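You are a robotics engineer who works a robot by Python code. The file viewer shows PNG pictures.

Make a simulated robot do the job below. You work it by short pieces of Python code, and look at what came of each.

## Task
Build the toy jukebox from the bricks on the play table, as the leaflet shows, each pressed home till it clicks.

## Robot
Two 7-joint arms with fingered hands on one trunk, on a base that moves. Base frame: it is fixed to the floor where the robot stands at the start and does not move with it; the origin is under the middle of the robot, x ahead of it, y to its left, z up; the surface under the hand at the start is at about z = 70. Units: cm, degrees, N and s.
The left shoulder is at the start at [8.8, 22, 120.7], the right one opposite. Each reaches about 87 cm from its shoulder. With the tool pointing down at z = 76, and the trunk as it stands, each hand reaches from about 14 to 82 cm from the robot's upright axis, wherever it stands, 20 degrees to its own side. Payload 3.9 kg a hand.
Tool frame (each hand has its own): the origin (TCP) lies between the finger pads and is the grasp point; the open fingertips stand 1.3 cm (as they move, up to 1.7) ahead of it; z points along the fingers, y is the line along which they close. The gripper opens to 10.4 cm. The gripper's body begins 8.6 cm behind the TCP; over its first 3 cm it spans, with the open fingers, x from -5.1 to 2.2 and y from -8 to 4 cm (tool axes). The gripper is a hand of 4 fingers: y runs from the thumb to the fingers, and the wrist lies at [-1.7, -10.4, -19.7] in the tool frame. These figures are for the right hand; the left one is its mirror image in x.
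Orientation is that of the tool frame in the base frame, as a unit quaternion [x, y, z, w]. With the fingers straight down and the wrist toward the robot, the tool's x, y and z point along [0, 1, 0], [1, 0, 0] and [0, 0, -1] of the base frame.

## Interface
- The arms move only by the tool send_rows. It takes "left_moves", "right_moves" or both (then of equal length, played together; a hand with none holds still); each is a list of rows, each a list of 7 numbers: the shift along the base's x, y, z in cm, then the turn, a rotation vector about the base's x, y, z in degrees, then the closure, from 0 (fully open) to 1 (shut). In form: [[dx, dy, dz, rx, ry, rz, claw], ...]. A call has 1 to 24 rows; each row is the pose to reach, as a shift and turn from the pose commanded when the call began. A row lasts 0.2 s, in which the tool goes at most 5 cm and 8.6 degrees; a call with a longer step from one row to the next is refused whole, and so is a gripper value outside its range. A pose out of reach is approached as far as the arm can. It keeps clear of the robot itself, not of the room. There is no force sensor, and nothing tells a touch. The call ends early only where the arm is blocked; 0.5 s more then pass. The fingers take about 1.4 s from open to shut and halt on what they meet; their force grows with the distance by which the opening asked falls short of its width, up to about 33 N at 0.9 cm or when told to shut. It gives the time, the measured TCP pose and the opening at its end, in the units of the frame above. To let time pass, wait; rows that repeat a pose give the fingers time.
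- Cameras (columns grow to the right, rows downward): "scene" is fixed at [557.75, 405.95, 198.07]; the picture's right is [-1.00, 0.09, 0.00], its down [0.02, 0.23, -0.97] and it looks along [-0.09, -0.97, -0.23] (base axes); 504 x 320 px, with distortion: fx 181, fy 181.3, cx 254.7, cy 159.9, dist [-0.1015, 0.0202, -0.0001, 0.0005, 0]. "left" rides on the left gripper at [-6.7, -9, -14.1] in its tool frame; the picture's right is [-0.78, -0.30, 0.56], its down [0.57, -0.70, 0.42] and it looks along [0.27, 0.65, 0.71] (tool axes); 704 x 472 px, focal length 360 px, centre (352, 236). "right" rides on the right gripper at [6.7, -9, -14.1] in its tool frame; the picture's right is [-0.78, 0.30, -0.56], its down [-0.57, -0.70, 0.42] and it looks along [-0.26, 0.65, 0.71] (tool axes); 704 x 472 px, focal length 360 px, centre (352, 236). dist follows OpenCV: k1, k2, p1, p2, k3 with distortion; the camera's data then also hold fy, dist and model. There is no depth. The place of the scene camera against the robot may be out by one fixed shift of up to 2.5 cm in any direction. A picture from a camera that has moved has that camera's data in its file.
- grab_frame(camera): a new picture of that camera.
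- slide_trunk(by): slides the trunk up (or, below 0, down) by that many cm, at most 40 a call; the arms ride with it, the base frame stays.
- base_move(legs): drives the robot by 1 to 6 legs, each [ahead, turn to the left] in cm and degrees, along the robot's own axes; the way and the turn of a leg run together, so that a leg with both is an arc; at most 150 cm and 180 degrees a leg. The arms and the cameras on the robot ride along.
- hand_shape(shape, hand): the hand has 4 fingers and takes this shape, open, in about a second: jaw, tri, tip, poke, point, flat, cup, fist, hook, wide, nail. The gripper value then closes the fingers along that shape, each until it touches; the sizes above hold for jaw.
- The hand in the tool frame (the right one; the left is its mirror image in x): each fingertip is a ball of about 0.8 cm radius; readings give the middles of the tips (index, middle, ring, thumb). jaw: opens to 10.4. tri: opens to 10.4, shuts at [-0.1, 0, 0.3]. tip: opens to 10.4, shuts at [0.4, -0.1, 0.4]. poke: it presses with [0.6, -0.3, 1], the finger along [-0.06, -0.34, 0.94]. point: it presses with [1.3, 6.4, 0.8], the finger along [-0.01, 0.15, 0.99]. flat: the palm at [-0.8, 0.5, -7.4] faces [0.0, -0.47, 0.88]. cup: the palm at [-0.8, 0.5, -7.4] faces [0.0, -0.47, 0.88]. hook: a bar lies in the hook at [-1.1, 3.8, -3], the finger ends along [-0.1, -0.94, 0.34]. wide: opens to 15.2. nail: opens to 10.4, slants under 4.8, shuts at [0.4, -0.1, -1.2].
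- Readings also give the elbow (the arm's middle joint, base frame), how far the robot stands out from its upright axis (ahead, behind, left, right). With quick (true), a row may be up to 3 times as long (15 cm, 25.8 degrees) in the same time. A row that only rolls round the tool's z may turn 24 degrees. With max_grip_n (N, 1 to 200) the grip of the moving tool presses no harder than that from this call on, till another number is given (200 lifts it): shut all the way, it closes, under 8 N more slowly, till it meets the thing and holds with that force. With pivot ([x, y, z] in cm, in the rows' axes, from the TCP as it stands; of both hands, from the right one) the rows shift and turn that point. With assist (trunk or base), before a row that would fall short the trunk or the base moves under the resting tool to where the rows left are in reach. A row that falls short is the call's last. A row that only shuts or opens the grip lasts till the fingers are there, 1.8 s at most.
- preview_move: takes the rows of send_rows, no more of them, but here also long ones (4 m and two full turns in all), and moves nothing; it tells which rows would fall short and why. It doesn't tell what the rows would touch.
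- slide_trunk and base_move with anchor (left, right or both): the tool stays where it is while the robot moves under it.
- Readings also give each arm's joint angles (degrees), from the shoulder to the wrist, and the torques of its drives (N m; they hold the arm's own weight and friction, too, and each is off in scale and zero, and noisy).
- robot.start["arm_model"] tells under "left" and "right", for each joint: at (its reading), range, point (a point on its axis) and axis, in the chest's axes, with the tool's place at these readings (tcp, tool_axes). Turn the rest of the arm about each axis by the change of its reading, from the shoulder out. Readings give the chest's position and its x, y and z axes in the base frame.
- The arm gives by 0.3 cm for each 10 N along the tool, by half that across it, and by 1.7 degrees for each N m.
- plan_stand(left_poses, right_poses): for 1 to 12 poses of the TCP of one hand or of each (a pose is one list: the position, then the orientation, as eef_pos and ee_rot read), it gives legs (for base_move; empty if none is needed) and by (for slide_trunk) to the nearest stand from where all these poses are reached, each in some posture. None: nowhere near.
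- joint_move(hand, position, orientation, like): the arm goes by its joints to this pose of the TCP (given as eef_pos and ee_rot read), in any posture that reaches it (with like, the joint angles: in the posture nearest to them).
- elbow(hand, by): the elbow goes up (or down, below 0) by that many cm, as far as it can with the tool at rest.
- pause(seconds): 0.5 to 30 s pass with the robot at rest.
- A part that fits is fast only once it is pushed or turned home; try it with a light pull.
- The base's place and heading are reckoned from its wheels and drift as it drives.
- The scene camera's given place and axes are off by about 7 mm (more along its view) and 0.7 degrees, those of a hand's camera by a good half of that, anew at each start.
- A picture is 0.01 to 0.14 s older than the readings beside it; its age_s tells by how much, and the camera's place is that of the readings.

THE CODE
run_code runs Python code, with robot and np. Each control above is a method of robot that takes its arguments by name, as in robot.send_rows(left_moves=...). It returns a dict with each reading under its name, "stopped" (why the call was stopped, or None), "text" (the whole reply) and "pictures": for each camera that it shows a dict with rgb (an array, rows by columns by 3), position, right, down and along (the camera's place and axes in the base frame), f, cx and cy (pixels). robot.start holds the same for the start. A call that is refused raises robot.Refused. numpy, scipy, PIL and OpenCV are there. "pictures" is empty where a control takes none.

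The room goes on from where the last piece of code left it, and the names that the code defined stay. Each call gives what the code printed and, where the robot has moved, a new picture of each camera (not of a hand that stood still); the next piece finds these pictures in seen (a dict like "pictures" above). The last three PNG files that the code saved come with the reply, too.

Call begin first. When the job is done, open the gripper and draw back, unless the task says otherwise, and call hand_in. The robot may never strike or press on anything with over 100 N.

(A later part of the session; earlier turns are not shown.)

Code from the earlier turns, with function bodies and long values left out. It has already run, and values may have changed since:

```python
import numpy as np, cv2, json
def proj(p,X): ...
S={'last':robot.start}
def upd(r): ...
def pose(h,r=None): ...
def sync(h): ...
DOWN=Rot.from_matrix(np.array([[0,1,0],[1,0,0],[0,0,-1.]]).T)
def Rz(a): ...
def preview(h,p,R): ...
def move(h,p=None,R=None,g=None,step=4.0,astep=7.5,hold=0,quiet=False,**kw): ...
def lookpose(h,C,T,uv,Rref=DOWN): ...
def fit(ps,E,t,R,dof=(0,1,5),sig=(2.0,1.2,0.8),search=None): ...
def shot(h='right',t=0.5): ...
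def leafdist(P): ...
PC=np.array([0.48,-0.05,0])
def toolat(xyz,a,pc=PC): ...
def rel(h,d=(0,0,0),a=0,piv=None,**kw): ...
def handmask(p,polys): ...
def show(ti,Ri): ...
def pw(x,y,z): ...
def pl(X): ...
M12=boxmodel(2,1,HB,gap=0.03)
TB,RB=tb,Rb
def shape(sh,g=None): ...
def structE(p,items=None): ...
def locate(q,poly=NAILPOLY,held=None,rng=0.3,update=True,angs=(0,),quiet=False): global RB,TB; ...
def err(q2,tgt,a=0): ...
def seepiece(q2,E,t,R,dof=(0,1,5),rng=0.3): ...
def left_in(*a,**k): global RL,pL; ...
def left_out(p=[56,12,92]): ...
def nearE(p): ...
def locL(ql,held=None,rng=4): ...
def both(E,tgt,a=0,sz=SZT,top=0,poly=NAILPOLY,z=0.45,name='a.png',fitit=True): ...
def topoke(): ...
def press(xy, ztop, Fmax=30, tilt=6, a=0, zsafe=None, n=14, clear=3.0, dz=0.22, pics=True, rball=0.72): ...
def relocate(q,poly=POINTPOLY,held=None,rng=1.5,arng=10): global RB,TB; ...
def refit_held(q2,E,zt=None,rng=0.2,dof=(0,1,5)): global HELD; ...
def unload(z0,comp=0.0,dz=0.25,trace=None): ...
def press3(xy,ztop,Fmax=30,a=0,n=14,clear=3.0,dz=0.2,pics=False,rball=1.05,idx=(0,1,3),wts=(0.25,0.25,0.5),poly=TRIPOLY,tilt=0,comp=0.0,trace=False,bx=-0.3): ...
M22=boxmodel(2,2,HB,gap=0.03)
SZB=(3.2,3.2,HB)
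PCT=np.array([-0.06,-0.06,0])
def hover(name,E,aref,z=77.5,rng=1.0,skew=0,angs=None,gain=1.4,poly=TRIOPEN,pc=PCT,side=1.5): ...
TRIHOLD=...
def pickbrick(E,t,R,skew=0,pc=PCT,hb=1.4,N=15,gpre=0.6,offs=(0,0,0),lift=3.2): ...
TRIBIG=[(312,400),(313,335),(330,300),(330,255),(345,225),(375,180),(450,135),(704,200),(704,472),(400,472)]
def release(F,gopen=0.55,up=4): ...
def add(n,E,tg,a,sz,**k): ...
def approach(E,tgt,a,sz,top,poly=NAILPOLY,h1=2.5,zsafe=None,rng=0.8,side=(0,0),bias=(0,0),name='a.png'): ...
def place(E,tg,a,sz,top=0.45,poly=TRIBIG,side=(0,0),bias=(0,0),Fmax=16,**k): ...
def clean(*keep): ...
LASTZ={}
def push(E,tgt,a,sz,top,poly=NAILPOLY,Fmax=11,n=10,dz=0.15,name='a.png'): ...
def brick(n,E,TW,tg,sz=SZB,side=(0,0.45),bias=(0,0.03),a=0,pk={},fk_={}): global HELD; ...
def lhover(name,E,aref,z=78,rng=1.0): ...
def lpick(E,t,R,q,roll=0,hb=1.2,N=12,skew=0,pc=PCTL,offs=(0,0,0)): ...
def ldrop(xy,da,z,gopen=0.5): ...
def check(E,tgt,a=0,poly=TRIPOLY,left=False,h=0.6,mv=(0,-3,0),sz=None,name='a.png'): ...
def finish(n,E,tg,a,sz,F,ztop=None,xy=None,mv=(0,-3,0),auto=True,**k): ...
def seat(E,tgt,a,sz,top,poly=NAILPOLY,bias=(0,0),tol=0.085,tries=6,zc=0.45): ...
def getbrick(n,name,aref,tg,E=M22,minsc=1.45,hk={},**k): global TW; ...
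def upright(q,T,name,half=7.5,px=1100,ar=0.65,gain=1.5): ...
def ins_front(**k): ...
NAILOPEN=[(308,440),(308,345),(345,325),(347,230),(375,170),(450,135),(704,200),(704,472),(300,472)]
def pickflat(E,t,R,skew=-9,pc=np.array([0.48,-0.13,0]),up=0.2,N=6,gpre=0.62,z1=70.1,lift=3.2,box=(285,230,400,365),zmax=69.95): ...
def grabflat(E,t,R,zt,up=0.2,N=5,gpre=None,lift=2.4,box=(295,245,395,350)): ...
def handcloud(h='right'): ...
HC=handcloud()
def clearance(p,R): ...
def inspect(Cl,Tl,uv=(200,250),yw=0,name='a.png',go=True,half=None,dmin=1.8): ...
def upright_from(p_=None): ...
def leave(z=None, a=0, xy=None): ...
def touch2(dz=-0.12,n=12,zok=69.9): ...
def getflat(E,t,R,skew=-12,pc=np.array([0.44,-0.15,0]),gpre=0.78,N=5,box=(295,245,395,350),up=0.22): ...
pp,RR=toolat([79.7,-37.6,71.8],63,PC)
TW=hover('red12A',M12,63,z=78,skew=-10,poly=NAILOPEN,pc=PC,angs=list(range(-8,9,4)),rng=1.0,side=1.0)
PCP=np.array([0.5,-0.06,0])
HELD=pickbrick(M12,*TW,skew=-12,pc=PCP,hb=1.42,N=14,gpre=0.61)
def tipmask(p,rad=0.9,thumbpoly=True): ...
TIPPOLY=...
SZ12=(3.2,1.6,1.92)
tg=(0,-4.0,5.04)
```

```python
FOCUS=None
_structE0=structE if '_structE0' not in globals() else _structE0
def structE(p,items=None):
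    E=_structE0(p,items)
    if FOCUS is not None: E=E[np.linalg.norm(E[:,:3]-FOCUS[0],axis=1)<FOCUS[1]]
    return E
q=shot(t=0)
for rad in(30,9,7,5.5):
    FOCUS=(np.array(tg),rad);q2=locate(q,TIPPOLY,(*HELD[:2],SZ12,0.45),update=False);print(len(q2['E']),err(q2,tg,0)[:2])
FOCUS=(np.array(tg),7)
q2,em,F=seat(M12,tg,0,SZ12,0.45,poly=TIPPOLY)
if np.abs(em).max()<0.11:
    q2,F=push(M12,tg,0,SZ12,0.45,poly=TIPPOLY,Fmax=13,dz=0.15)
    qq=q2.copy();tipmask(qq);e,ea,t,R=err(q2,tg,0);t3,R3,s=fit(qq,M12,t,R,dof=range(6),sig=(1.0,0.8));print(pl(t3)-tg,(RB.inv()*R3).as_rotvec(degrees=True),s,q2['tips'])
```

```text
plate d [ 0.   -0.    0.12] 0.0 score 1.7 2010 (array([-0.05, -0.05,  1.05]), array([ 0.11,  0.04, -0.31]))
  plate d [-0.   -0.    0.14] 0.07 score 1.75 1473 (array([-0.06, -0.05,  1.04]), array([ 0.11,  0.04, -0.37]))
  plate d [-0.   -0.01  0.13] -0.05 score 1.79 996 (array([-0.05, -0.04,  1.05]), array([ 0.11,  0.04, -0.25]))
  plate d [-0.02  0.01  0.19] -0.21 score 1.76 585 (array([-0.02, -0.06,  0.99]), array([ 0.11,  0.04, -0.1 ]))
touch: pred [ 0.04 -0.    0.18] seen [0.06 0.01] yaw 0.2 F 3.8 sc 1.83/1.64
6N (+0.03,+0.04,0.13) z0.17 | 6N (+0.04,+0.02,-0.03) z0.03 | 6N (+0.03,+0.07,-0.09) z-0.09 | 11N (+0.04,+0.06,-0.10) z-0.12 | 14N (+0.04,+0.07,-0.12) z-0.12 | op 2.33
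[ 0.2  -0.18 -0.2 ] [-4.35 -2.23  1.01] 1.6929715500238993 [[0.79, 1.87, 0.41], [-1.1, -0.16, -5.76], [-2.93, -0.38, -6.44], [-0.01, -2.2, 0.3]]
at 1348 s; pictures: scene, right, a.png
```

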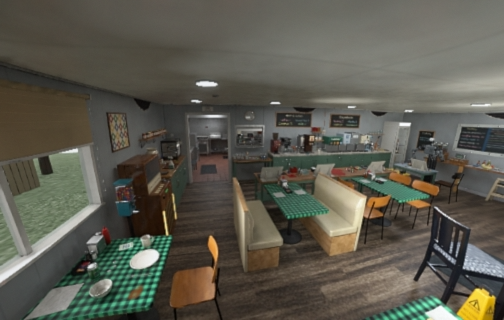

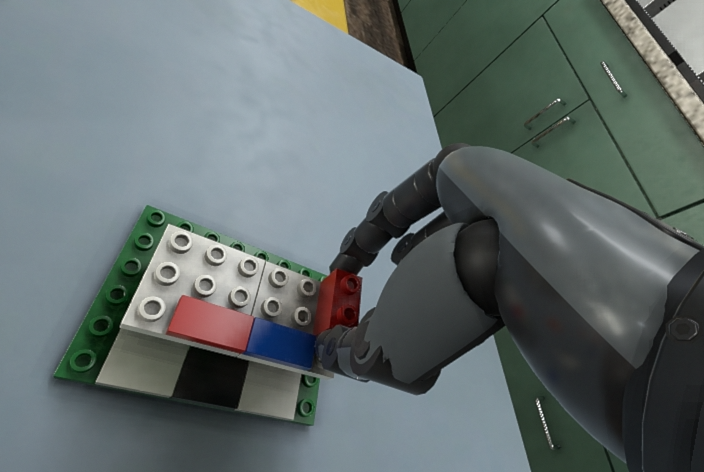

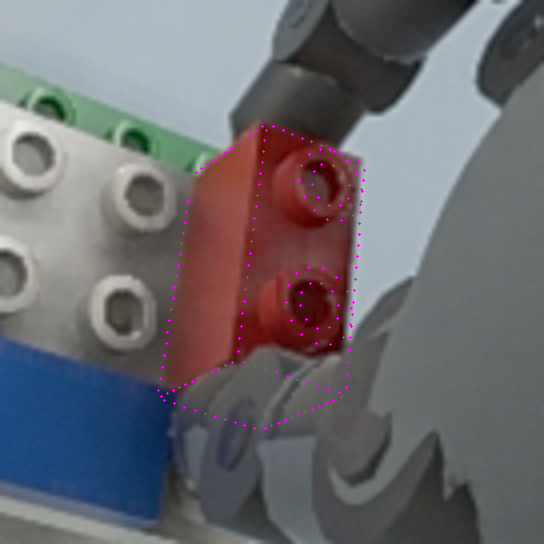

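```python
release(F,gopen=0.58,up=3.5)
move('right',g=0.98,quiet=True,hold=3,max_grip_n=200);print(S['last']['right_fingertips'])
add('redR',M12,tg,0,SZ12)
T=np.array(S['last']['right_fingertips']);an=-np.degrees(np.arctan2(T[0][0]-T[3][0],T[0][1]-T[3][1]));print(an)
seq=press3((0,-4.0),5.04+1.92+0.45,Fmax=20,rball=0.75,bx=0,idx=(0,3),wts=(.5,.5),dz=0.2,a=an)
z1,cs=check(M12,tg,0,mv=(0,-2,0),h=1.2,name='c.png')
```

```text
[[0.77, 0.72, 0.36], [-1.1, -0.34, -4.55], [-3.07, -0.62, -5.35], [0.01, -0.9, 0.27]]
-25.132954992913344
0N z+0.38 (+0.1,+0.0) | 1N z+0.24 (+0.1,+0.1) | 3N z+0.21 (+0.1,+0.1) | 7N z+0.23 (+0.3,-0.0) | 12N z+0.16 (+0.2,+0.0) | 15N z+0.20 (+0.1,+0.0) | 17N z+0.18 (-0.2,+0.2) | 21N z+0.14 (+0.0,+0.3) | tips [[0.7, 0.45, 0.19], [0.1, -1.03, 0.27]] plate moved [ 0.04 -0.09]
over home -0.01 (1.73); corners FL FR BL BR [0.   0.01 0.02 0.03] (1.74) struct 1.73 plate [ 60.59 -46.15] -7.5
at 1370 s; pictures: scene, right, c.png
```

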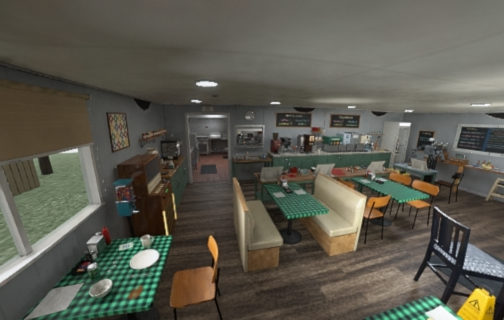

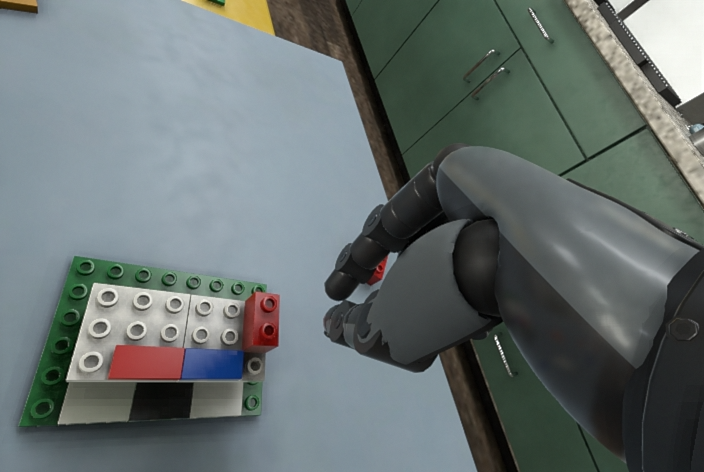

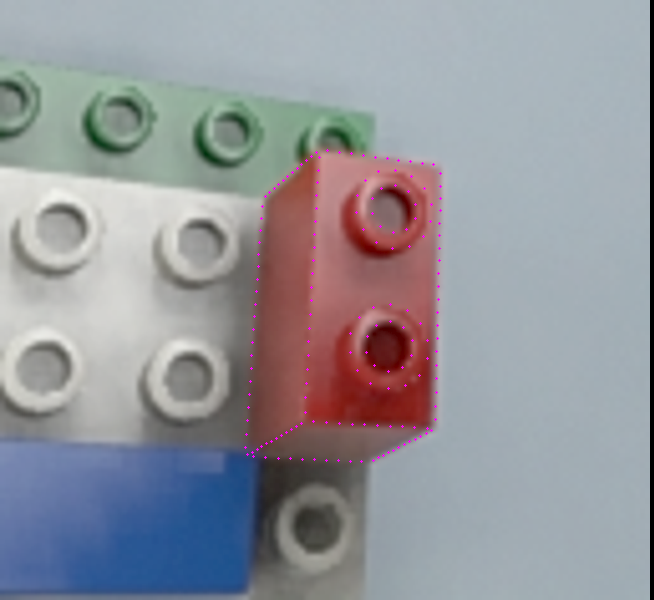

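```python
rel('right',[0,0,5],quiet=True)
print(pose('left')[0],S['last']['left_elbow'])
def ps(p,R):
    r=robot.plan_stand(right_poses=[list(map(float,p))+list(map(float,R.as_quat()))]);return {k:v for k,v in r.items() if k in('legs','by')} or r['text'][:200]
for nm,xy,angs,z in(('black',(52.7,5.9),(27,117),71.8),('arch',(47.2,-5.8),(110,-70),71.8),('slA',(57.9,12.7),(22,112),71.5),('teal',(49.4,13.1),(16,106),69.7),('red12B',(57.6,-19.4),(-24,),71.8)):
    for a in angs:
        pp,RR=toolat([*xy,z],a,PCT);print(nm,a,ps(pp,RR),round(leafdist(RR.apply(HC)+pp),1),preview('right',pp,RR)[:260].replace('\n',' | '))
```

```text
[ 57.81  13.92 102.94] [21.58, 13.36, 100.75]
black 27 {'legs': [[0.0, -90.0], [-7.5, 0.0], [0.0, 90.0]], 'by': -10.0} 7.3 every row is in reach | right fingertips at the last pose, as now bent (base frame): [[53.2, 7.0, 71.4], [52.9, 4.9, 76.4], [53.5, 3.1, 77.2], [51.9, 5.6, 71.5]]
black 117 {'legs': [[0.0, 45.0], [10.61, 0.0], [0.0, -45.0]], 'by': -10.0} 6.7 right hand would fall short: row 19 (row 19: the arm would meet the robot's body; short by 0.8 cm and 2.0 degrees; the last pose is in reach with the trunk moved by -15.0 cm; with assist the robot looks for a place from which the rows are in reach) | right finge
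arch 110 {'legs': [], 'by': -10.0} 12.9 every row is in reach | right fingertips at the last pose, as now bent (base frame): [[46.3, -5.2, 71.4], [48.3, -5.7, 76.4], [50.2, -5.4, 77.2], [47.5, -6.7, 71.5]]
arch -70 {'legs': [[0.0, -90.0], [-7.5, 0.0], [0.0, 90.0]], 'by': -20.0} 15.1 right hand would fall short: row 13 (row 13: the arm would meet the robot's body; short by 2.9 cm and 2.0 degrees; the last pose is in reach with the trunk moved by -10.0 cm; with assist the robot looks for a place from which the rows are in reach) | right finge
slA 22 {'legs': [[0.0, 45.0], [10.61, 0.0], [0.0, -45.0]], 'by': -20.0} 2.5 right hand would fall short: row 15, 16, 17 (row 15: the arm would meet the robot's body; short by 1.9 cm and 2.0 degrees; the last pose is in reach with the trunk moved by -45.0 cm; with assist the robot looks for a place from which the rows are in reach) | rig
slA 112 {'legs': [[0.0, 26.6], [16.77, 0.0], [0.0, -26.6]], 'by': -20.0} 1.9 right hand would fall short: row 18, 19 (row 18: the arm is stretched; short by 3.5 cm and 8.0 degrees; the last pose is in reach with the trunk moved by -25.0 cm; with assist the robot looks for a place from which the rows are in reach) | right fingertips at th
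teal 16 {'legs': [[0.0, -90.0], [-15.0, 0.0], [0.0, 90.0]], 'by': -10.0} 9.5 right hand would fall short: row 16, 17, 18 (row 16: the arm would meet the robot's body; short by 2.8 cm and 2.0 degrees; no clear posture reaches the last pose from here; with assist the robot looks for a place from which the rows are in reach) | right fingert
teal 106 {'legs': [[0.0, 45.0], [10.61, 0.0], [0.0, -45.0]], 'by': -20.0} 8.9 right hand would fall short: row 17, 18 (row 17: the arm would meet the robot's body; short by 1.2 cm and 2.0 degrees; the last pose is in reach with the trunk moved by -20.0 cm; with assist the robot looks for a place from which the rows are in reach) | right f
red12B -24 {'legs': [], 'by': 0.0} 5.7 every row is in reach | right fingertips at the last pose, as now bent (base frame): [[58.8, -19.0, 71.4], [56.9, -20.1, 76.4], [55.9, -21.8, 77.2], [56.8, -18.9, 71.5]]
at 1371 s; pictures: scene, right
```

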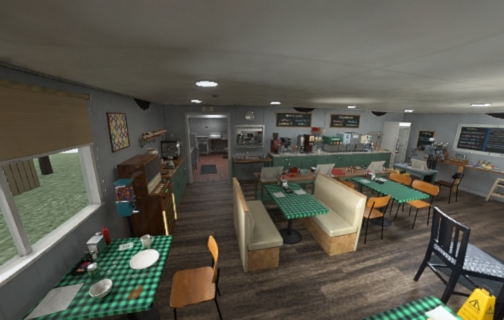

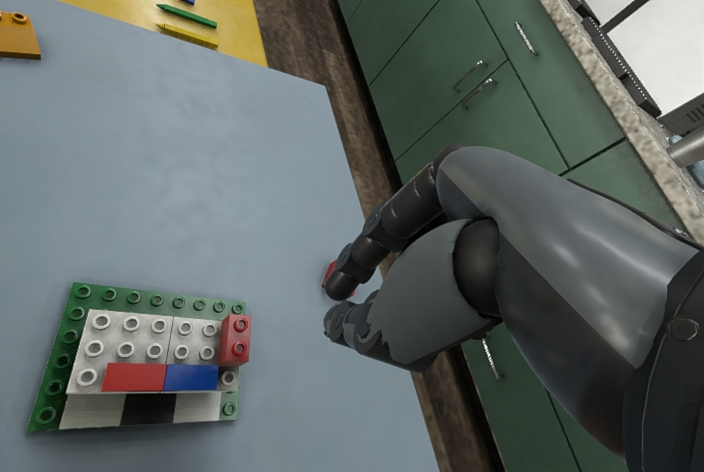

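```python
sync('left')
pLp=np.array([42,32,110.]);RLp=Rz(35)*DOWN
print(preview('left',pLp,RLp)[:200])
move('left',pLp,RLp)
rel('right',[0,0,8],quiet=True)
r=upd(robot.slide_trunk(by=-8));sync('right');sync('left');print(r['right_eef_pos'],r['left_eef_pos'],r['left_elbow'],r['chest position'])
shape('tri',0.5)
for nm,xy,angs,z in(('black',(52.7,5.9),(27,),71.8),('arch',(47.2,-5.8),(110,),71.8),('slA',(57.9,12.7),(22,112),71.5),('teal',(49.4,13.1),(16,106),69.7)):
    for a in angs:
        pp,RR=toolat([*xy,z],a,PCT);print(nm,a,round(leafdist(RR.apply(HC)+pp),1),preview('right',pp,RR)[:260].replace('\n',' | '))
```

```text
every row is in reach
left fingertips at the last pose, as now bent (base frame): [[45.4, 33.2, 109.6], [44.2, 34.9, 109.6], [39.7, 34.1, 115.4], [39.1, 30.0, 109.7]]
left at [ 41.9   32.16 110.05] err [-0.1   0.16  0.05] rot err [-0.1   0.05  0.13] open 5.17 t 1373.1
[59.24, -52.49, 87.71] [42.0, 32.12, 102.11] [9.69, 17.44, 96.71] [13.54, -24.36, 117.35]
tri [[1.02, 3.35, 0.42], [-1.07, 3.44, 0.39], [-3.0, -0.72, -5.45], [0.03, -3.48, 0.29]] 5.15
black 27 7.3 every row is in reach | right fingertips at the last pose, as now bent (base frame): [[55.3, 8.5, 71.4], [56.3, 6.6, 71.4], [53.5, 3.1, 77.2], [49.6, 4.4, 71.5]]
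arch 110 12.9 every row is in reach | right fingertips at the last pose, as now bent (base frame): [[45.0, -2.9, 71.4], [47.0, -2.1, 71.4], [50.2, -5.3, 77.2], [48.3, -9.0, 71.5]]
slA 22 2.5 right hand would fall short: row 16, 17 (row 16: the arm would meet the robot's body; short by 0.7 cm and 1.0 degrees; the last pose is in reach with the trunk moved by -15.0 cm; with assist the robot looks for a place from which the rows are in reach) | right f
slA 112 1.9 right hand would fall short: row 19 (row 19: the arm would meet the robot's body; short by 3.7 cm and 8.0 degrees; the last pose is in reach with the trunk moved by -15.0 cm; with assist the robot looks for a place from which the rows are in reach) | right finge
teal 16 9.5 right hand would fall short: row 17, 18 (row 17: the arm would meet the robot's body; short by 3.6 cm and 2.0 degrees; no clear posture reaches the last pose from here; it does with the tool turned by [29.0, 8.0, 0.0] degrees about the base axes; with assist t
teal 106 8.9 right hand would fall short: row 18 (row 18: the arm would meet the robot's body; short by 1.4 cm and 3.0 degrees; the last pose is in reach with the trunk moved by -15.0 cm; with assist the robot looks for a place from which the rows are in reach) | right finge
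at 1379 s; pictures: scene, right, left
```

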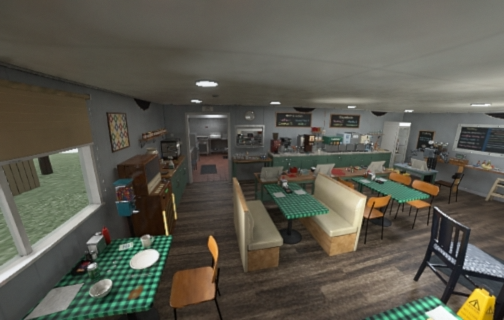

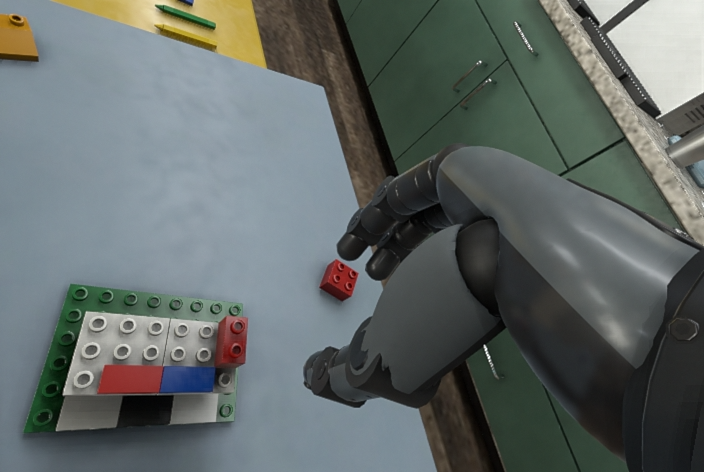

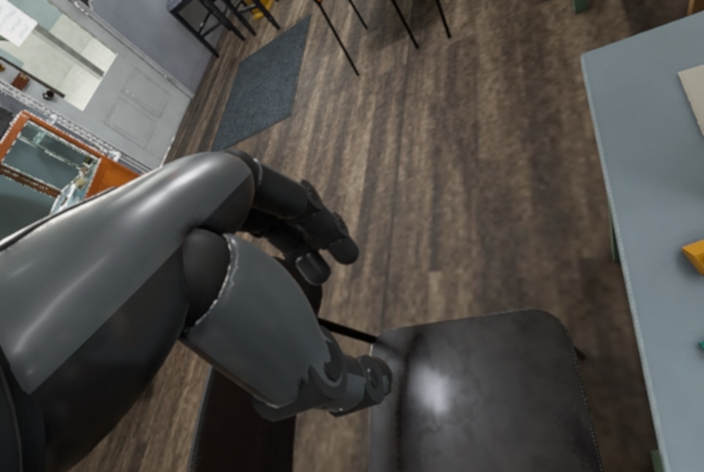

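```python
ZSAFE=84
TW=hover('black',M22,27,z=77.5,skew=0,angs=list(range(-16,17,4)),rng=1.4,gain=2.2)
```

```text
black [51.92  6.02 70.  ] 28.2 1.86 [52.0, -1.5, -85.2, 82.1, 12.8, -75.8, 81.6]
at 1383 s; pictures: scene, right, a.png
```

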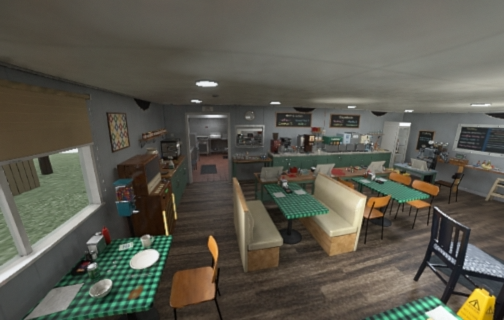

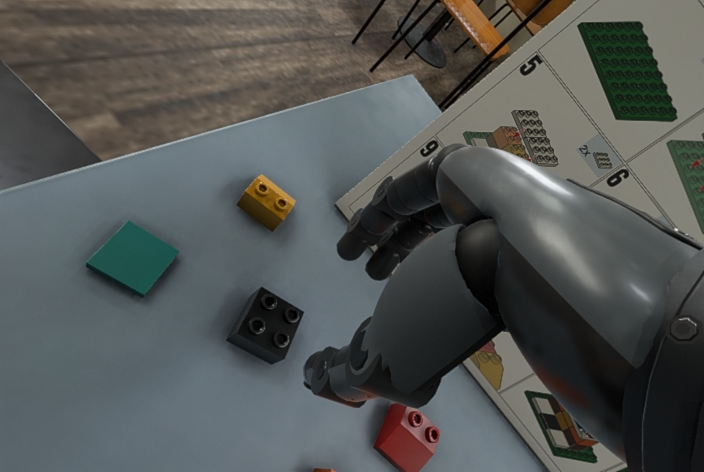

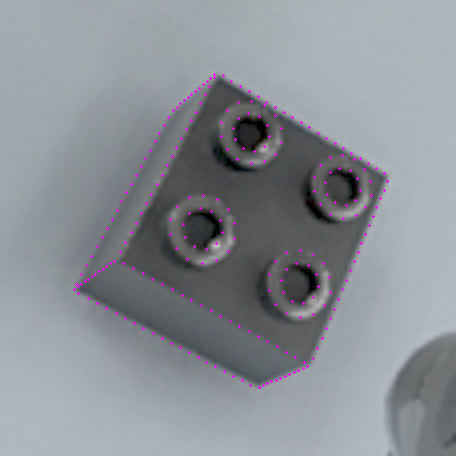

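```python
QLEFT=shot(t=0)
HELD=pickbrick(M22,*TW,hb=1.48,N=15)
tg=(0,0,5.04);FOCUS=(np.array(tg),8)
q2=approach(M22,tg,0,SZB,0.45,poly=TRIBIG)
```

```text
in tool pos [-0.09 -0.18  2.74] rot(hand axes fwd,left,up) [-0.08 -0.04 -0.1 ] 1.7
before pos [-0.13 -0.05  1.9 ] rot(hand axes fwd,left,up) [-0.1  -0.11  0.1 ] 1.55
closed 2.56 [0.91, 2.11, 0.35] [0.03, -2.3, 0.31]
gripped pos [-0.12 -0.13  1.91] rot(hand axes fwd,left,up) [-0.09 -0.1  -2.54] 1.47
lifted pos [-0.13 -0.12  1.91] rot(hand axes fwd,left,up) [-0.09 -0.1  -2.71] 1.64 2.53
6dof   pos [-0.19  0.06  2.14] rot(hand axes fwd,left,up) [ 0.64 -1.2  -2.04] 1.67
  plate d [-0.06 -0.03  0.18] 0.19 score 1.74 held pos [-0.14 -0.16  1.91] rot(hand axes fwd,left,up) [-0.09 -0.1  -1.76] 1.66
err [0.03 0.15 2.7 ] [-0.31  0.14  1.06] [43.1, 89.6, -90.2, 134.1, 7.9, -54.7, 105.0]
err [ 0.05 -0.12  1.08] [ 0.24  0.07 -0.14] 1.71
err [-0.04  0.07  0.91] [ 0.21  0.1  -0.16] 1.74
err [ 0.07 -0.01  0.76] [-0.1  -0.24  0.15] 1.68
err [-0.02 -0.01  0.94] [-0.21 -0.21  0.11] 1.73
at 1402 s; pictures: scene, right, b.png, a.png
```

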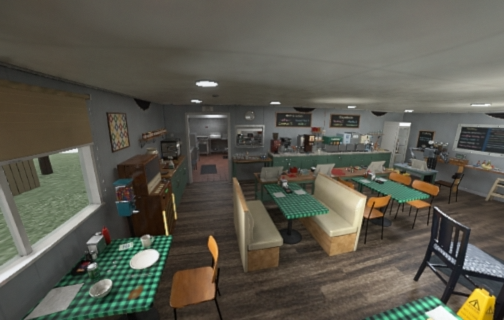

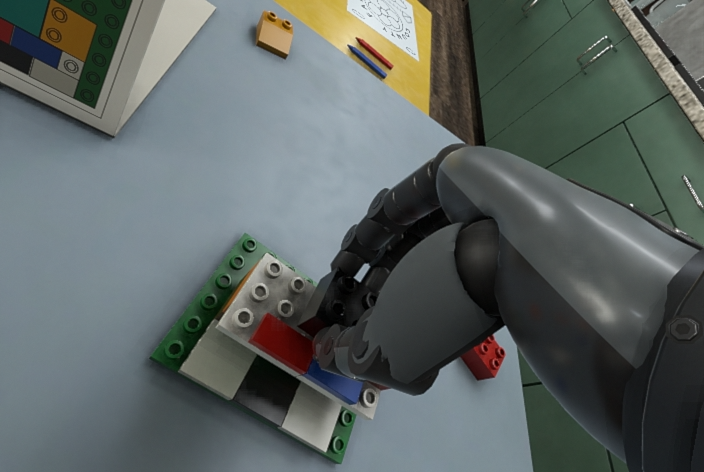

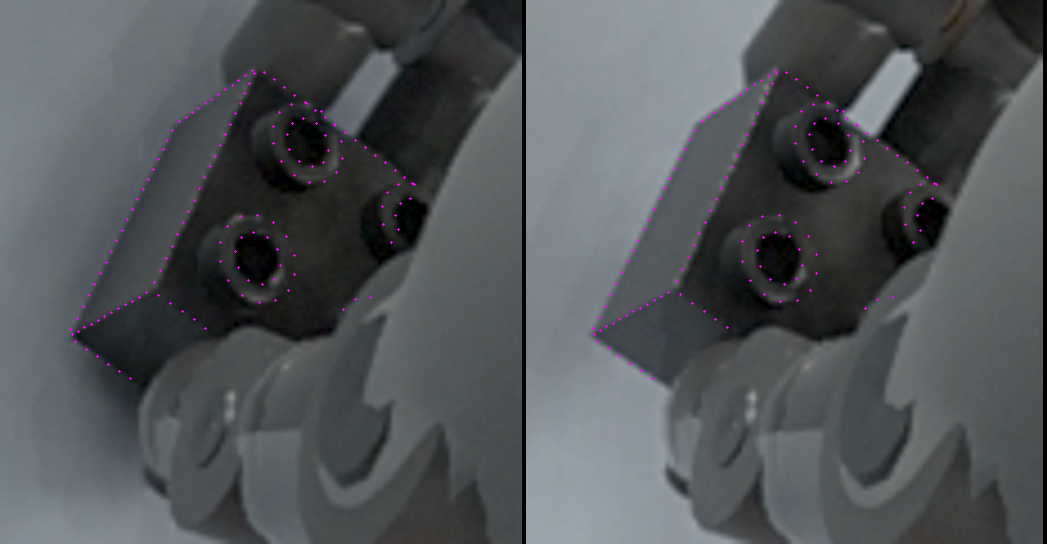

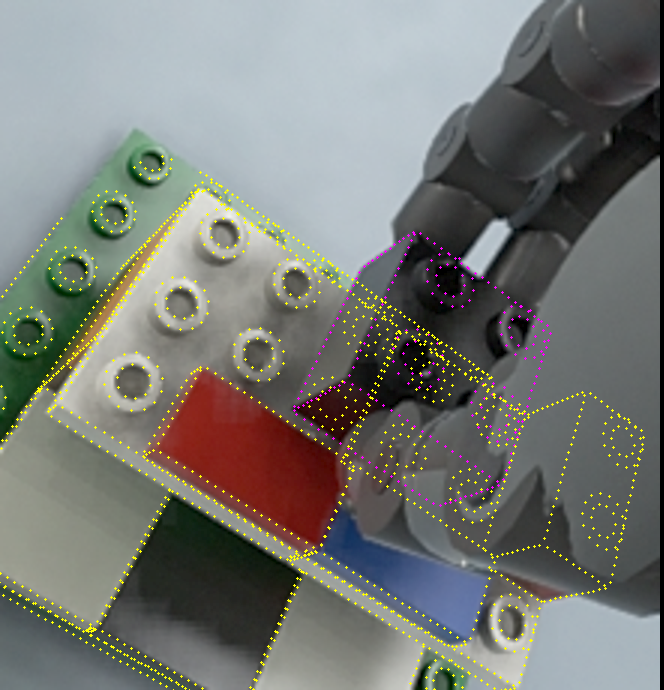

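```python
q2,em,F=seat(M22,tg,0,SZB,0.45,poly=TRIBIG,bias=(0.03,0))
if np.abs(em).max()<0.11:
    q2,F=push(M22,tg,0,SZB,0.45,poly=TRIBIG,Fmax=16,dz=0.15,name='b.png')
    if LASTZ['z']<0.3:
        finish('black',M22,tg,0,SZB,F,auto=False,mv=(0,-2,0));clean('c.png')
```

```text
touch: pred [0.04 0.12 0.3 ] seen [0.04 0.13] yaw 0.1 F 3.0 sc 1.67/1.49
held pos [-0.13 -0.2   1.91] rot(hand axes fwd,left,up) [-0.09 -0.1  -1.89] 1.55
touch: pred [ 0.02 -0.04  0.22] seen [ 0.04 -0.03] yaw -0.4 F 4.2 sc 1.71/1.48
9N (+0.01,-0.03,0.20) z0.24 | 10N (+0.03,-0.01,0.15) z0.19 | 9N (+0.04,+0.04,0.07) z0.07 | 12N (+0.04,+0.02,0.01) z0.06 | 14N (+0.04,+0.03,0.01) z0.05 | 18N (+0.04,+0.05,-0.00) z-0.02 | op 2.52
0N z+0.47 (-0.3,-0.0) | 0N z+0.25 (-0.2,-0.0) | 4N z+0.10 (-0.3,+0.1) | 6N z+0.10 (-0.3,+0.0) | 11N z+0.06 (-0.2,+0.0) | 14N z+0.06 (-0.1,-0.0) | 16N z-0.01 (-0.2,+0.0) | 21N z-0.06 (-0.1,-0.1) | 25N z-0.07 (-0.1,-0.0) | 31N z-0.07 (-0.2,-0.0) | tips [[0.76, 0.71, 0.44], [-1.12, 0.92, 0.37], [0.0, -1.16, 0.29]] plate moved [0.07 0.03]
over home -0.07 (1.60); corners FL FR BL BR [-0.05 -0.01 -0.02  0.02] (1.61) struct 1.76 plate [ 60.7  -46.31] -6.8
at 1436 s; pictures: scene, right, c.png
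```

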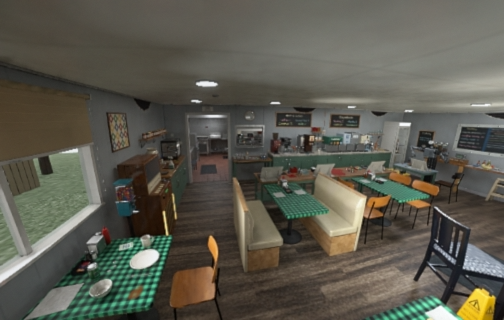

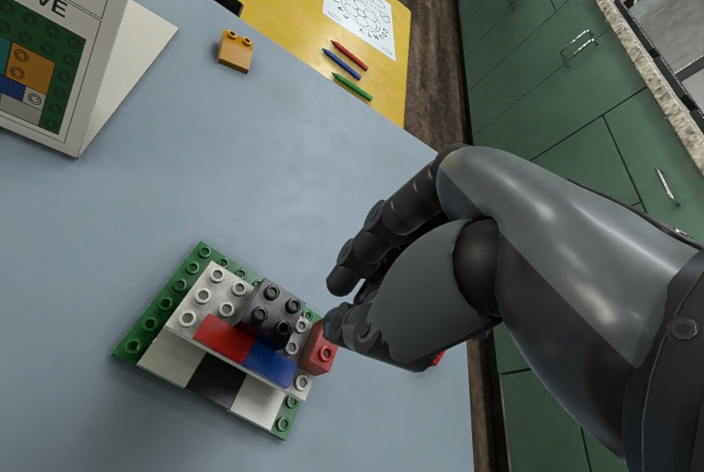

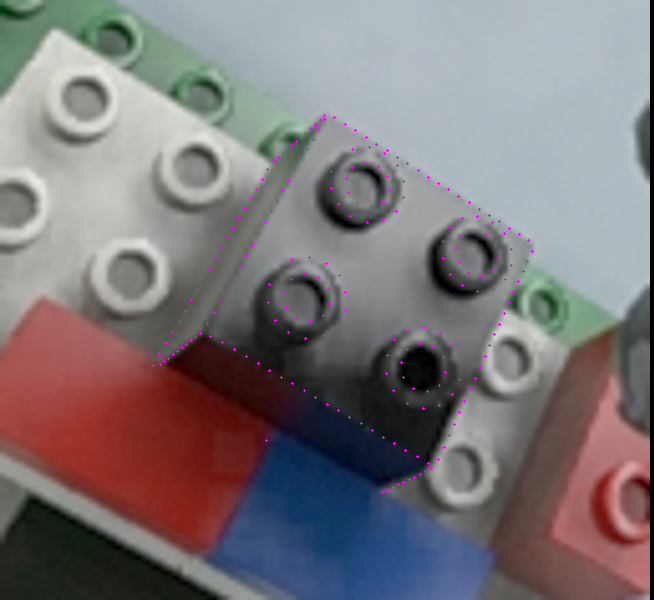

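```python
rel('right',[0,0,3],quiet=True)
shape('tip',0.55)
pp,RR=toolat([57.6,-19.4,71.8],-26,PC);print(leafdist(RR.apply(HC)+pp))
TW=hover('red12B',M12,-26,z=78,skew=-14,poly=NAILOPEN,pc=PC,angs=list(range(-16,17,4)),rng=1.4,side=1.0)
```

```text
tip [[1.03, 3.02, 0.4], [-1.08, -0.44, -4.55], [-3.04, -0.7, -5.4], [-0.01, -3.21, 0.24]] 4.7
5.946428472073417
red12B [ 57.71 -19.31  70.  ] -12.3 1.45 [53.1, 31.7, -90.6, 115.7, 23.0, -104.1, 130.5]
at 1442 s; pictures: scene, right, a.png
```

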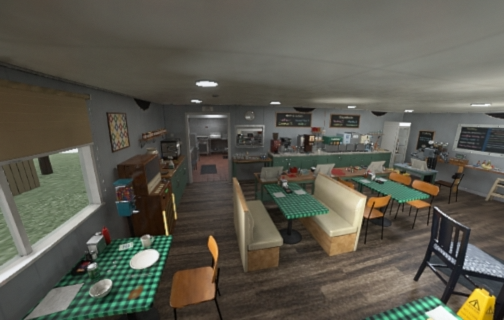

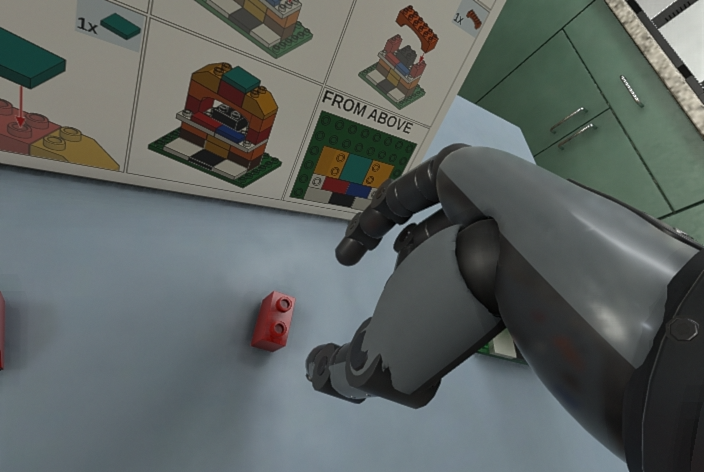

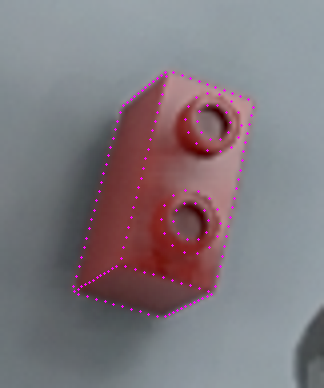

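```python
PCP=np.array([0.42,-0.08,0])
HELD=pickbrick(M12,*TW,skew=-14,pc=PCP,hb=1.42,N=14,gpre=0.61)
tg=(0,4.0,5.04);FOCUS=None
q2=approach(M12,tg,0,SZ12,0.45,poly=TIPPOLY)
```

```text
in tool pos [ 0.51 -0.39  2.17] rot(hand axes fwd,left,up) [ 0.16 -0.13 14.33] 1.59
before pos [0.37 0.03 1.97] rot(hand axes fwd,left,up) [ 0.18 -0.08 13.85] 1.59
closed 2.63 [0.75, 1.87, 0.35] [-0.1, -2.21, 0.29]
gripped pos [ 0.21 -0.07  1.97] rot(hand axes fwd,left,up) [ 0.17 -0.09 17.13] 1.63
lifted pos [ 0.26 -0.05  1.97] rot(hand axes fwd,left,up) [ 0.17 -0.09 16.09] 1.83 2.63
6dof   pos [ 0.22 -0.04  2.01] rot(hand axes fwd,left,up) [-0.74 -0.01 15.87] 1.85
  plate d [-0.07  0.06  0.03] -0.06 score 1.73 held pos [ 0.32 -0.08  1.97] rot(hand axes fwd,left,up) [ 0.18 -0.08 14.03] 1.83
err [0.01 0.09 2.86] [-0.08  0.11 -2.1 ] [42.6, 76.6, -84.9, 133.5, 15.6, -77.9, 116.5]
err [-0.07  0.03  1.02] [-0.09  0.03 -0.07] 1.73
err [ 0.04 -0.08  0.79] [-0.09  0.1  -0.06] 1.7
err [ 0.04 -0.05  0.87] [0.48 0.1  0.44] 1.68
at 1458 s; pictures: scene, right, b.png, a.png
```

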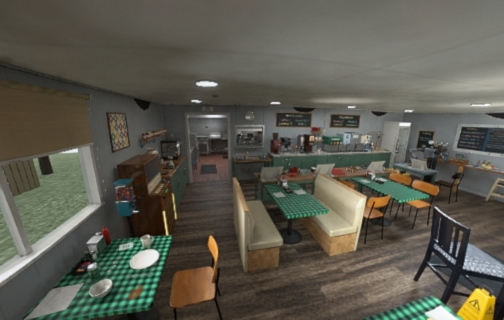

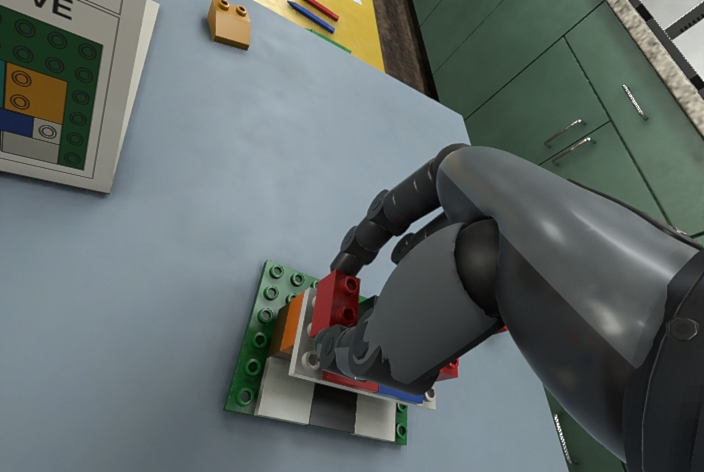

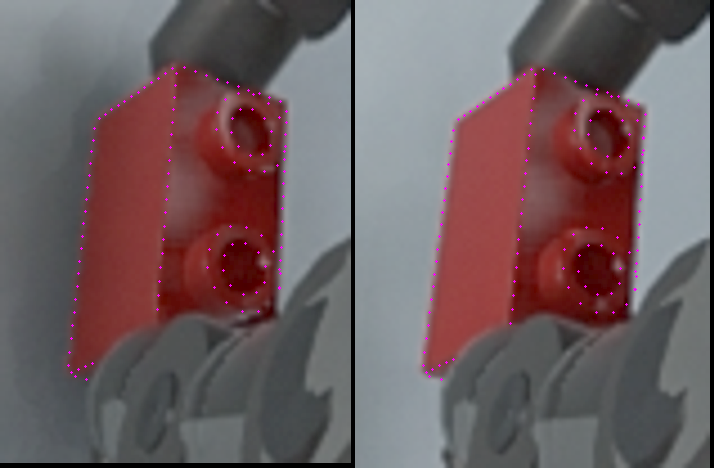

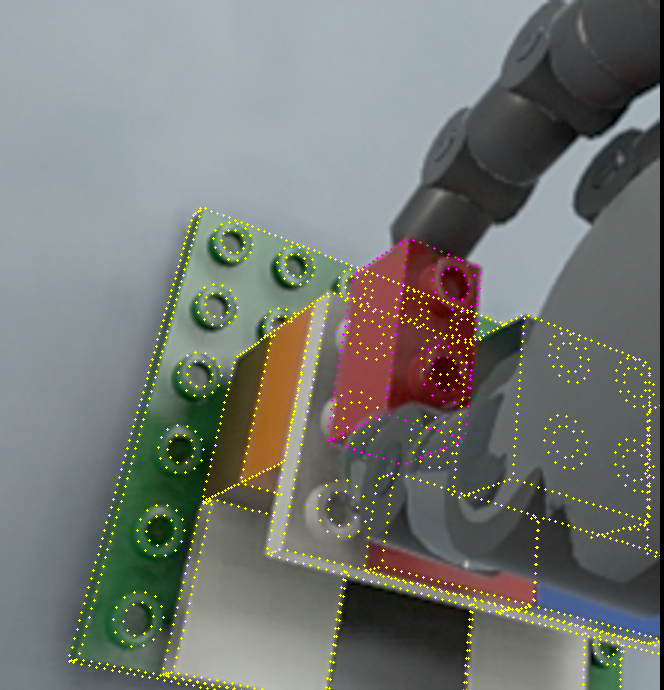

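```python
CAMT=np.array([6.7,-9,-14.1])
def pinchfix(w=1.0,cy=0):
    global HELD
    T=np.array(S['last']['right_fingertips']);ti,Ri=HELD
    f=(T[0]+T[1])/2 if S['last']['right_shape']=='tri' else T[0]
    m=(f+T[3])/2;ray=ti-CAMT;ray/=ray[2]
    n=(f-T[3])*[1,1,0];n/=np.linalg.norm(n)
    if S['last']['right_shape']=='tri': n=np.array([0,1.,0])
    dz=((m-ti)@n+cy)/(ray@n)*w;HELD=(ti+ray*dz,Ri);print('pinch',m,'dz',round(dz,2),show(*HELD))
pinchfix()
q2,em,F=seat(M12,tg,0,SZ12,0.45,poly=TIPPOLY)
if np.abs(em).max()<0.11:
    q2,F=push(M12,tg,0,SZ12,0.45,poly=TIPPOLY,Fmax=15,dz=0.15)
    qq=q2.copy();tipmask(qq);e,ea,t,R=err(q2,tg,0);t3,R3,s=fit(qq,M12,t,R,dof=range(6),sig=(1.0,0.8));print(pl(t3)-tg,(RB.inv()*R3).as_rotvec(degrees=True),s,q2['tips'])
```

```text
pinch [ 0.42 -0.16  0.29] dz -0.12 pos [ 0.37 -0.15  1.85] rot(hand axes fwd,left,up) [ 0.18 -0.08 14.03]
touch: pred [-0.03  0.11  0.35] seen [-0.03  0.11] yaw 0.2 F 2.5 sc 1.70/1.77
held pos [ 0.36 -0.16  1.85] rot(hand axes fwd,left,up) [ 0.17 -0.08 14.57] 1.69
touch: pred [-0.04  0.12  0.31] seen [-0.03  0.11] yaw 0.1 F 3.5 sc 1.73/1.86
held pos [ 0.37 -0.16  1.85] rot(hand axes fwd,left,up) [ 0.17 -0.08 14.56] 1.77
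touch: pred [-0.05  0.04  0.33] seen [-0.03 -0.  ] yaw -0.3 F 3.4 sc 1.70/1.70
4N (-0.05,+0.07,0.32) z0.27 | 5N (-0.04,+0.09,0.19) z0.11 | 5N (-0.04,+0.06,0.01) z-0.01 | 6N (-0.04,+0.08,-0.01) z-0.03 | 11N (-0.04,+0.08,-0.04) z-0.03 | 12N (-0.04,+0.09,-0.07) z-0.02 | 15N (-0.04,+0.08,-0.10) z-0.02 | op 2.68
[ 0.09 -0.08 -0.14] [-0.53 -0.37 -0.04] 1.8519370783508176 [[0.75, 1.87, 0.35], [-1.08, -0.24, -5.67], [-2.94, -0.35, -6.39], [-0.05, -2.21, 0.18]]
at 1474 s; pictures: scene, right, a.png
```

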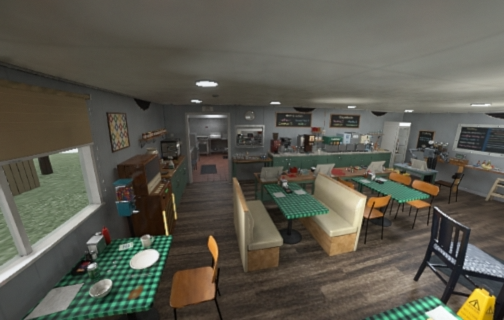

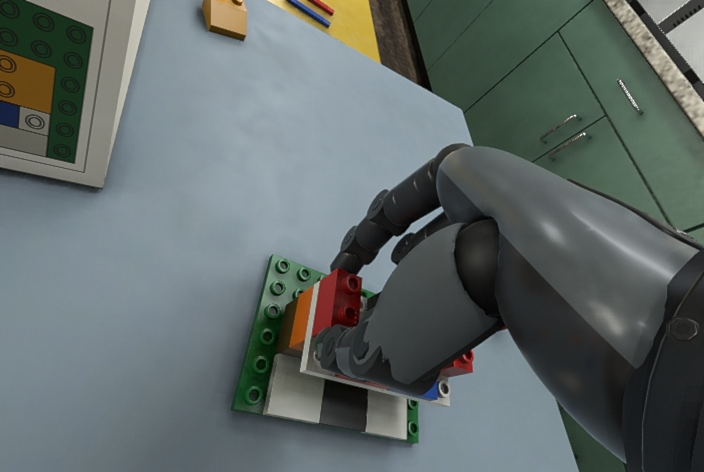

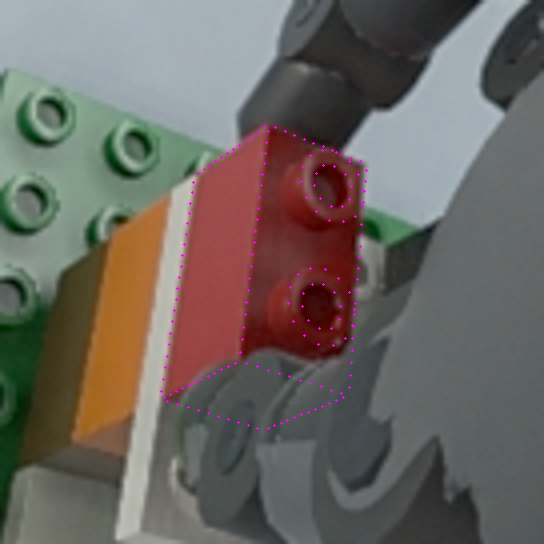

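```python
release(F,gopen=0.58,up=4.5)
add('redL',M12,tg,0,SZ12)
shape('tri',0.96)
for Cl,uv,yw in(((14,-17,11),(150,330),130),((14,-17,11),(150,330),160),((18,-12,11.5),(150,330),170),((10,-20,11),(150,330),120),((-7,21,11),(150,330),-40)):
    inspect(Cl,(0,0,5),uv,yw,go=False)
```

```text
tri [[0.84, 0.94, 0.4], [-1.11, 0.94, 0.46], [-3.05, -0.69, -5.25], [-0.04, -1.06, 0.3]] 0.26
[ 69.72 -47.27  81.67] z [-0.45  0.74 -0.5 ] minz 77.0 model 6.0 leaf 14.2 right hand would fall short: row 16, 17, 18, 19 (row 16: joint 6 at its end (1 is at the shoulder); short by 0.2 cm and 3.0 degrees; no clear posture 
[ 67.02 -48.21  84.07] z [-0.36  0.8  -0.47] minz 77.5 model 5.6 leaf 17.1 right hand would fall short: row 19, 20, 21 (row 19: joint 6 at its end (1 is at the shoulder); short by 0.5 cm and 10.0 degrees; no clear posture rea
[ 67.47 -45.6   83.69] z [-0.59  0.64 -0.5 ] minz 78.1 model 5.5 leaf 12.8 right hand would fall short: row 18, 19, 20, 21, 22, 23 (row 18: joint 6 at its end (1 is at the shoulder); short by 0.1 cm and 3.0 degrees; no clear 
[ 69.21 -49.54  82.01] z [-0.26  0.83 -0.49] minz 77.2 model 5.8 leaf 17.4 right hand would fall short: row 17, 18 (row 17: joint 6 at its end (1 is at the shoulder); short by 0.6 cm and 9.0 degrees; the last pose is in reach
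[ 55.89 -42.56  84.16] z [ 0.05 -0.88 -0.47] minz 77.5 model 4.8 leaf 15.1 every row is in reach
at 1482 s; pictures: scene, right
```

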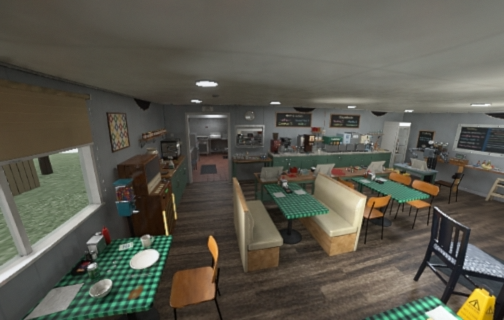

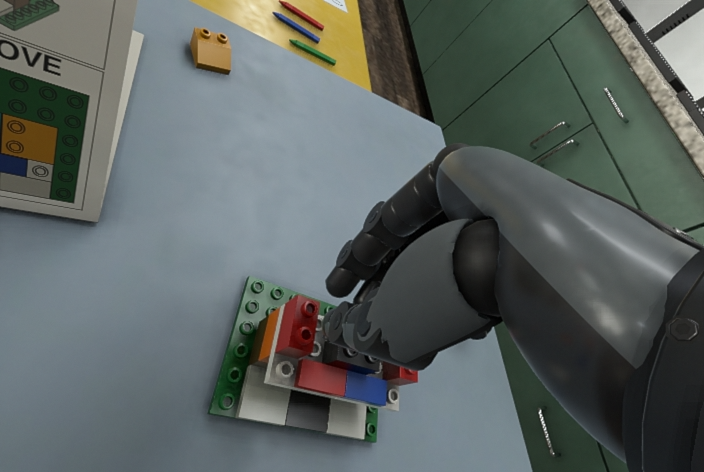

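```python
def findview(Cls,Tl,uvs,yws,dmin=2.5):
    out=[]
    for Cl in Cls:
        for uv in uvs:
            for yw in yws:
                p,R=lookpose('right',pw(*Cl),pw(*Tl),uv,RB*Rz(yw)*DOWN);d,mz=clearance(p,R)
                if d<dmin or mz<73 or leafdist(R.apply(HC)+p)<4: continue
                if 'every row' in preview('right',p,R): out.append((Cl,uv,yw));print(Cl,uv,yw,round(d,1),round(mz,1))
    return out
V=findview([(14,-17,11),(10,-20,11)],(0,0,5),[(150,330),(110,250),(200,400)],[80,100,120,140])
```

```text
at 1482 s; pictures: scene
```

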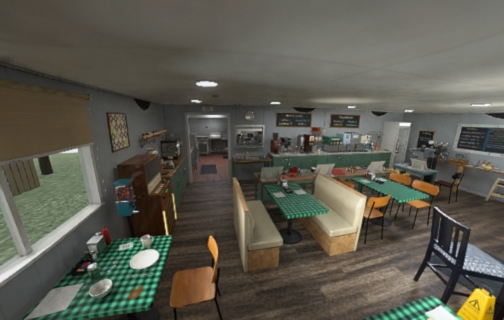

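```python
q=inspect((-6,21,11),(0,3,5.5),(150,330),-40,half=5,name='a.png')
leave()
V=findview([(2,-22,11),(-4,-22,11)],(0,-3,5.5),[(150,330),(110,250)],[70,90,110])
if V: q=inspect(V[0][0],(0,-3,5.5),V[0][1],V[0][2],half=5,name='b.png')
```

```text
[ 56.91 -42.74  83.86] z [ 0.05 -0.88 -0.48] minz 77.5 model 3.8 leaf 14.2 every row is in reach
(2, -22, 11) (150, 330) 90 4.0 76.0
(2, -22, 11) (150, 330) 110 3.7 77.8
(2, -22, 11) (110, 250) 90 5.5 74.8
(2, -22, 11) (110, 250) 110 6.7 77.3
(-4, -22, 11) (150, 330) 70 3.9 75.6
(-4, -22, 11) (150, 330) 90 3.6 77.7
(-4, -22, 11) (150, 330) 110 3.6 77.5
(-4, -22, 11) (110, 250) 70 5.5 74.6
(-4, -22, 11) (110, 250) 90 6.5 77.1
(-4, -22, 11) (110, 250) 110 6.3 77.5
[ 67.95 -52.25  80.78] z [ 0.01  0.86 -0.51] minz 76.0 model 4.0 leaf 21.5 every row is in reach
at 1501 s; pictures: scene, right, a.png, b.png
```

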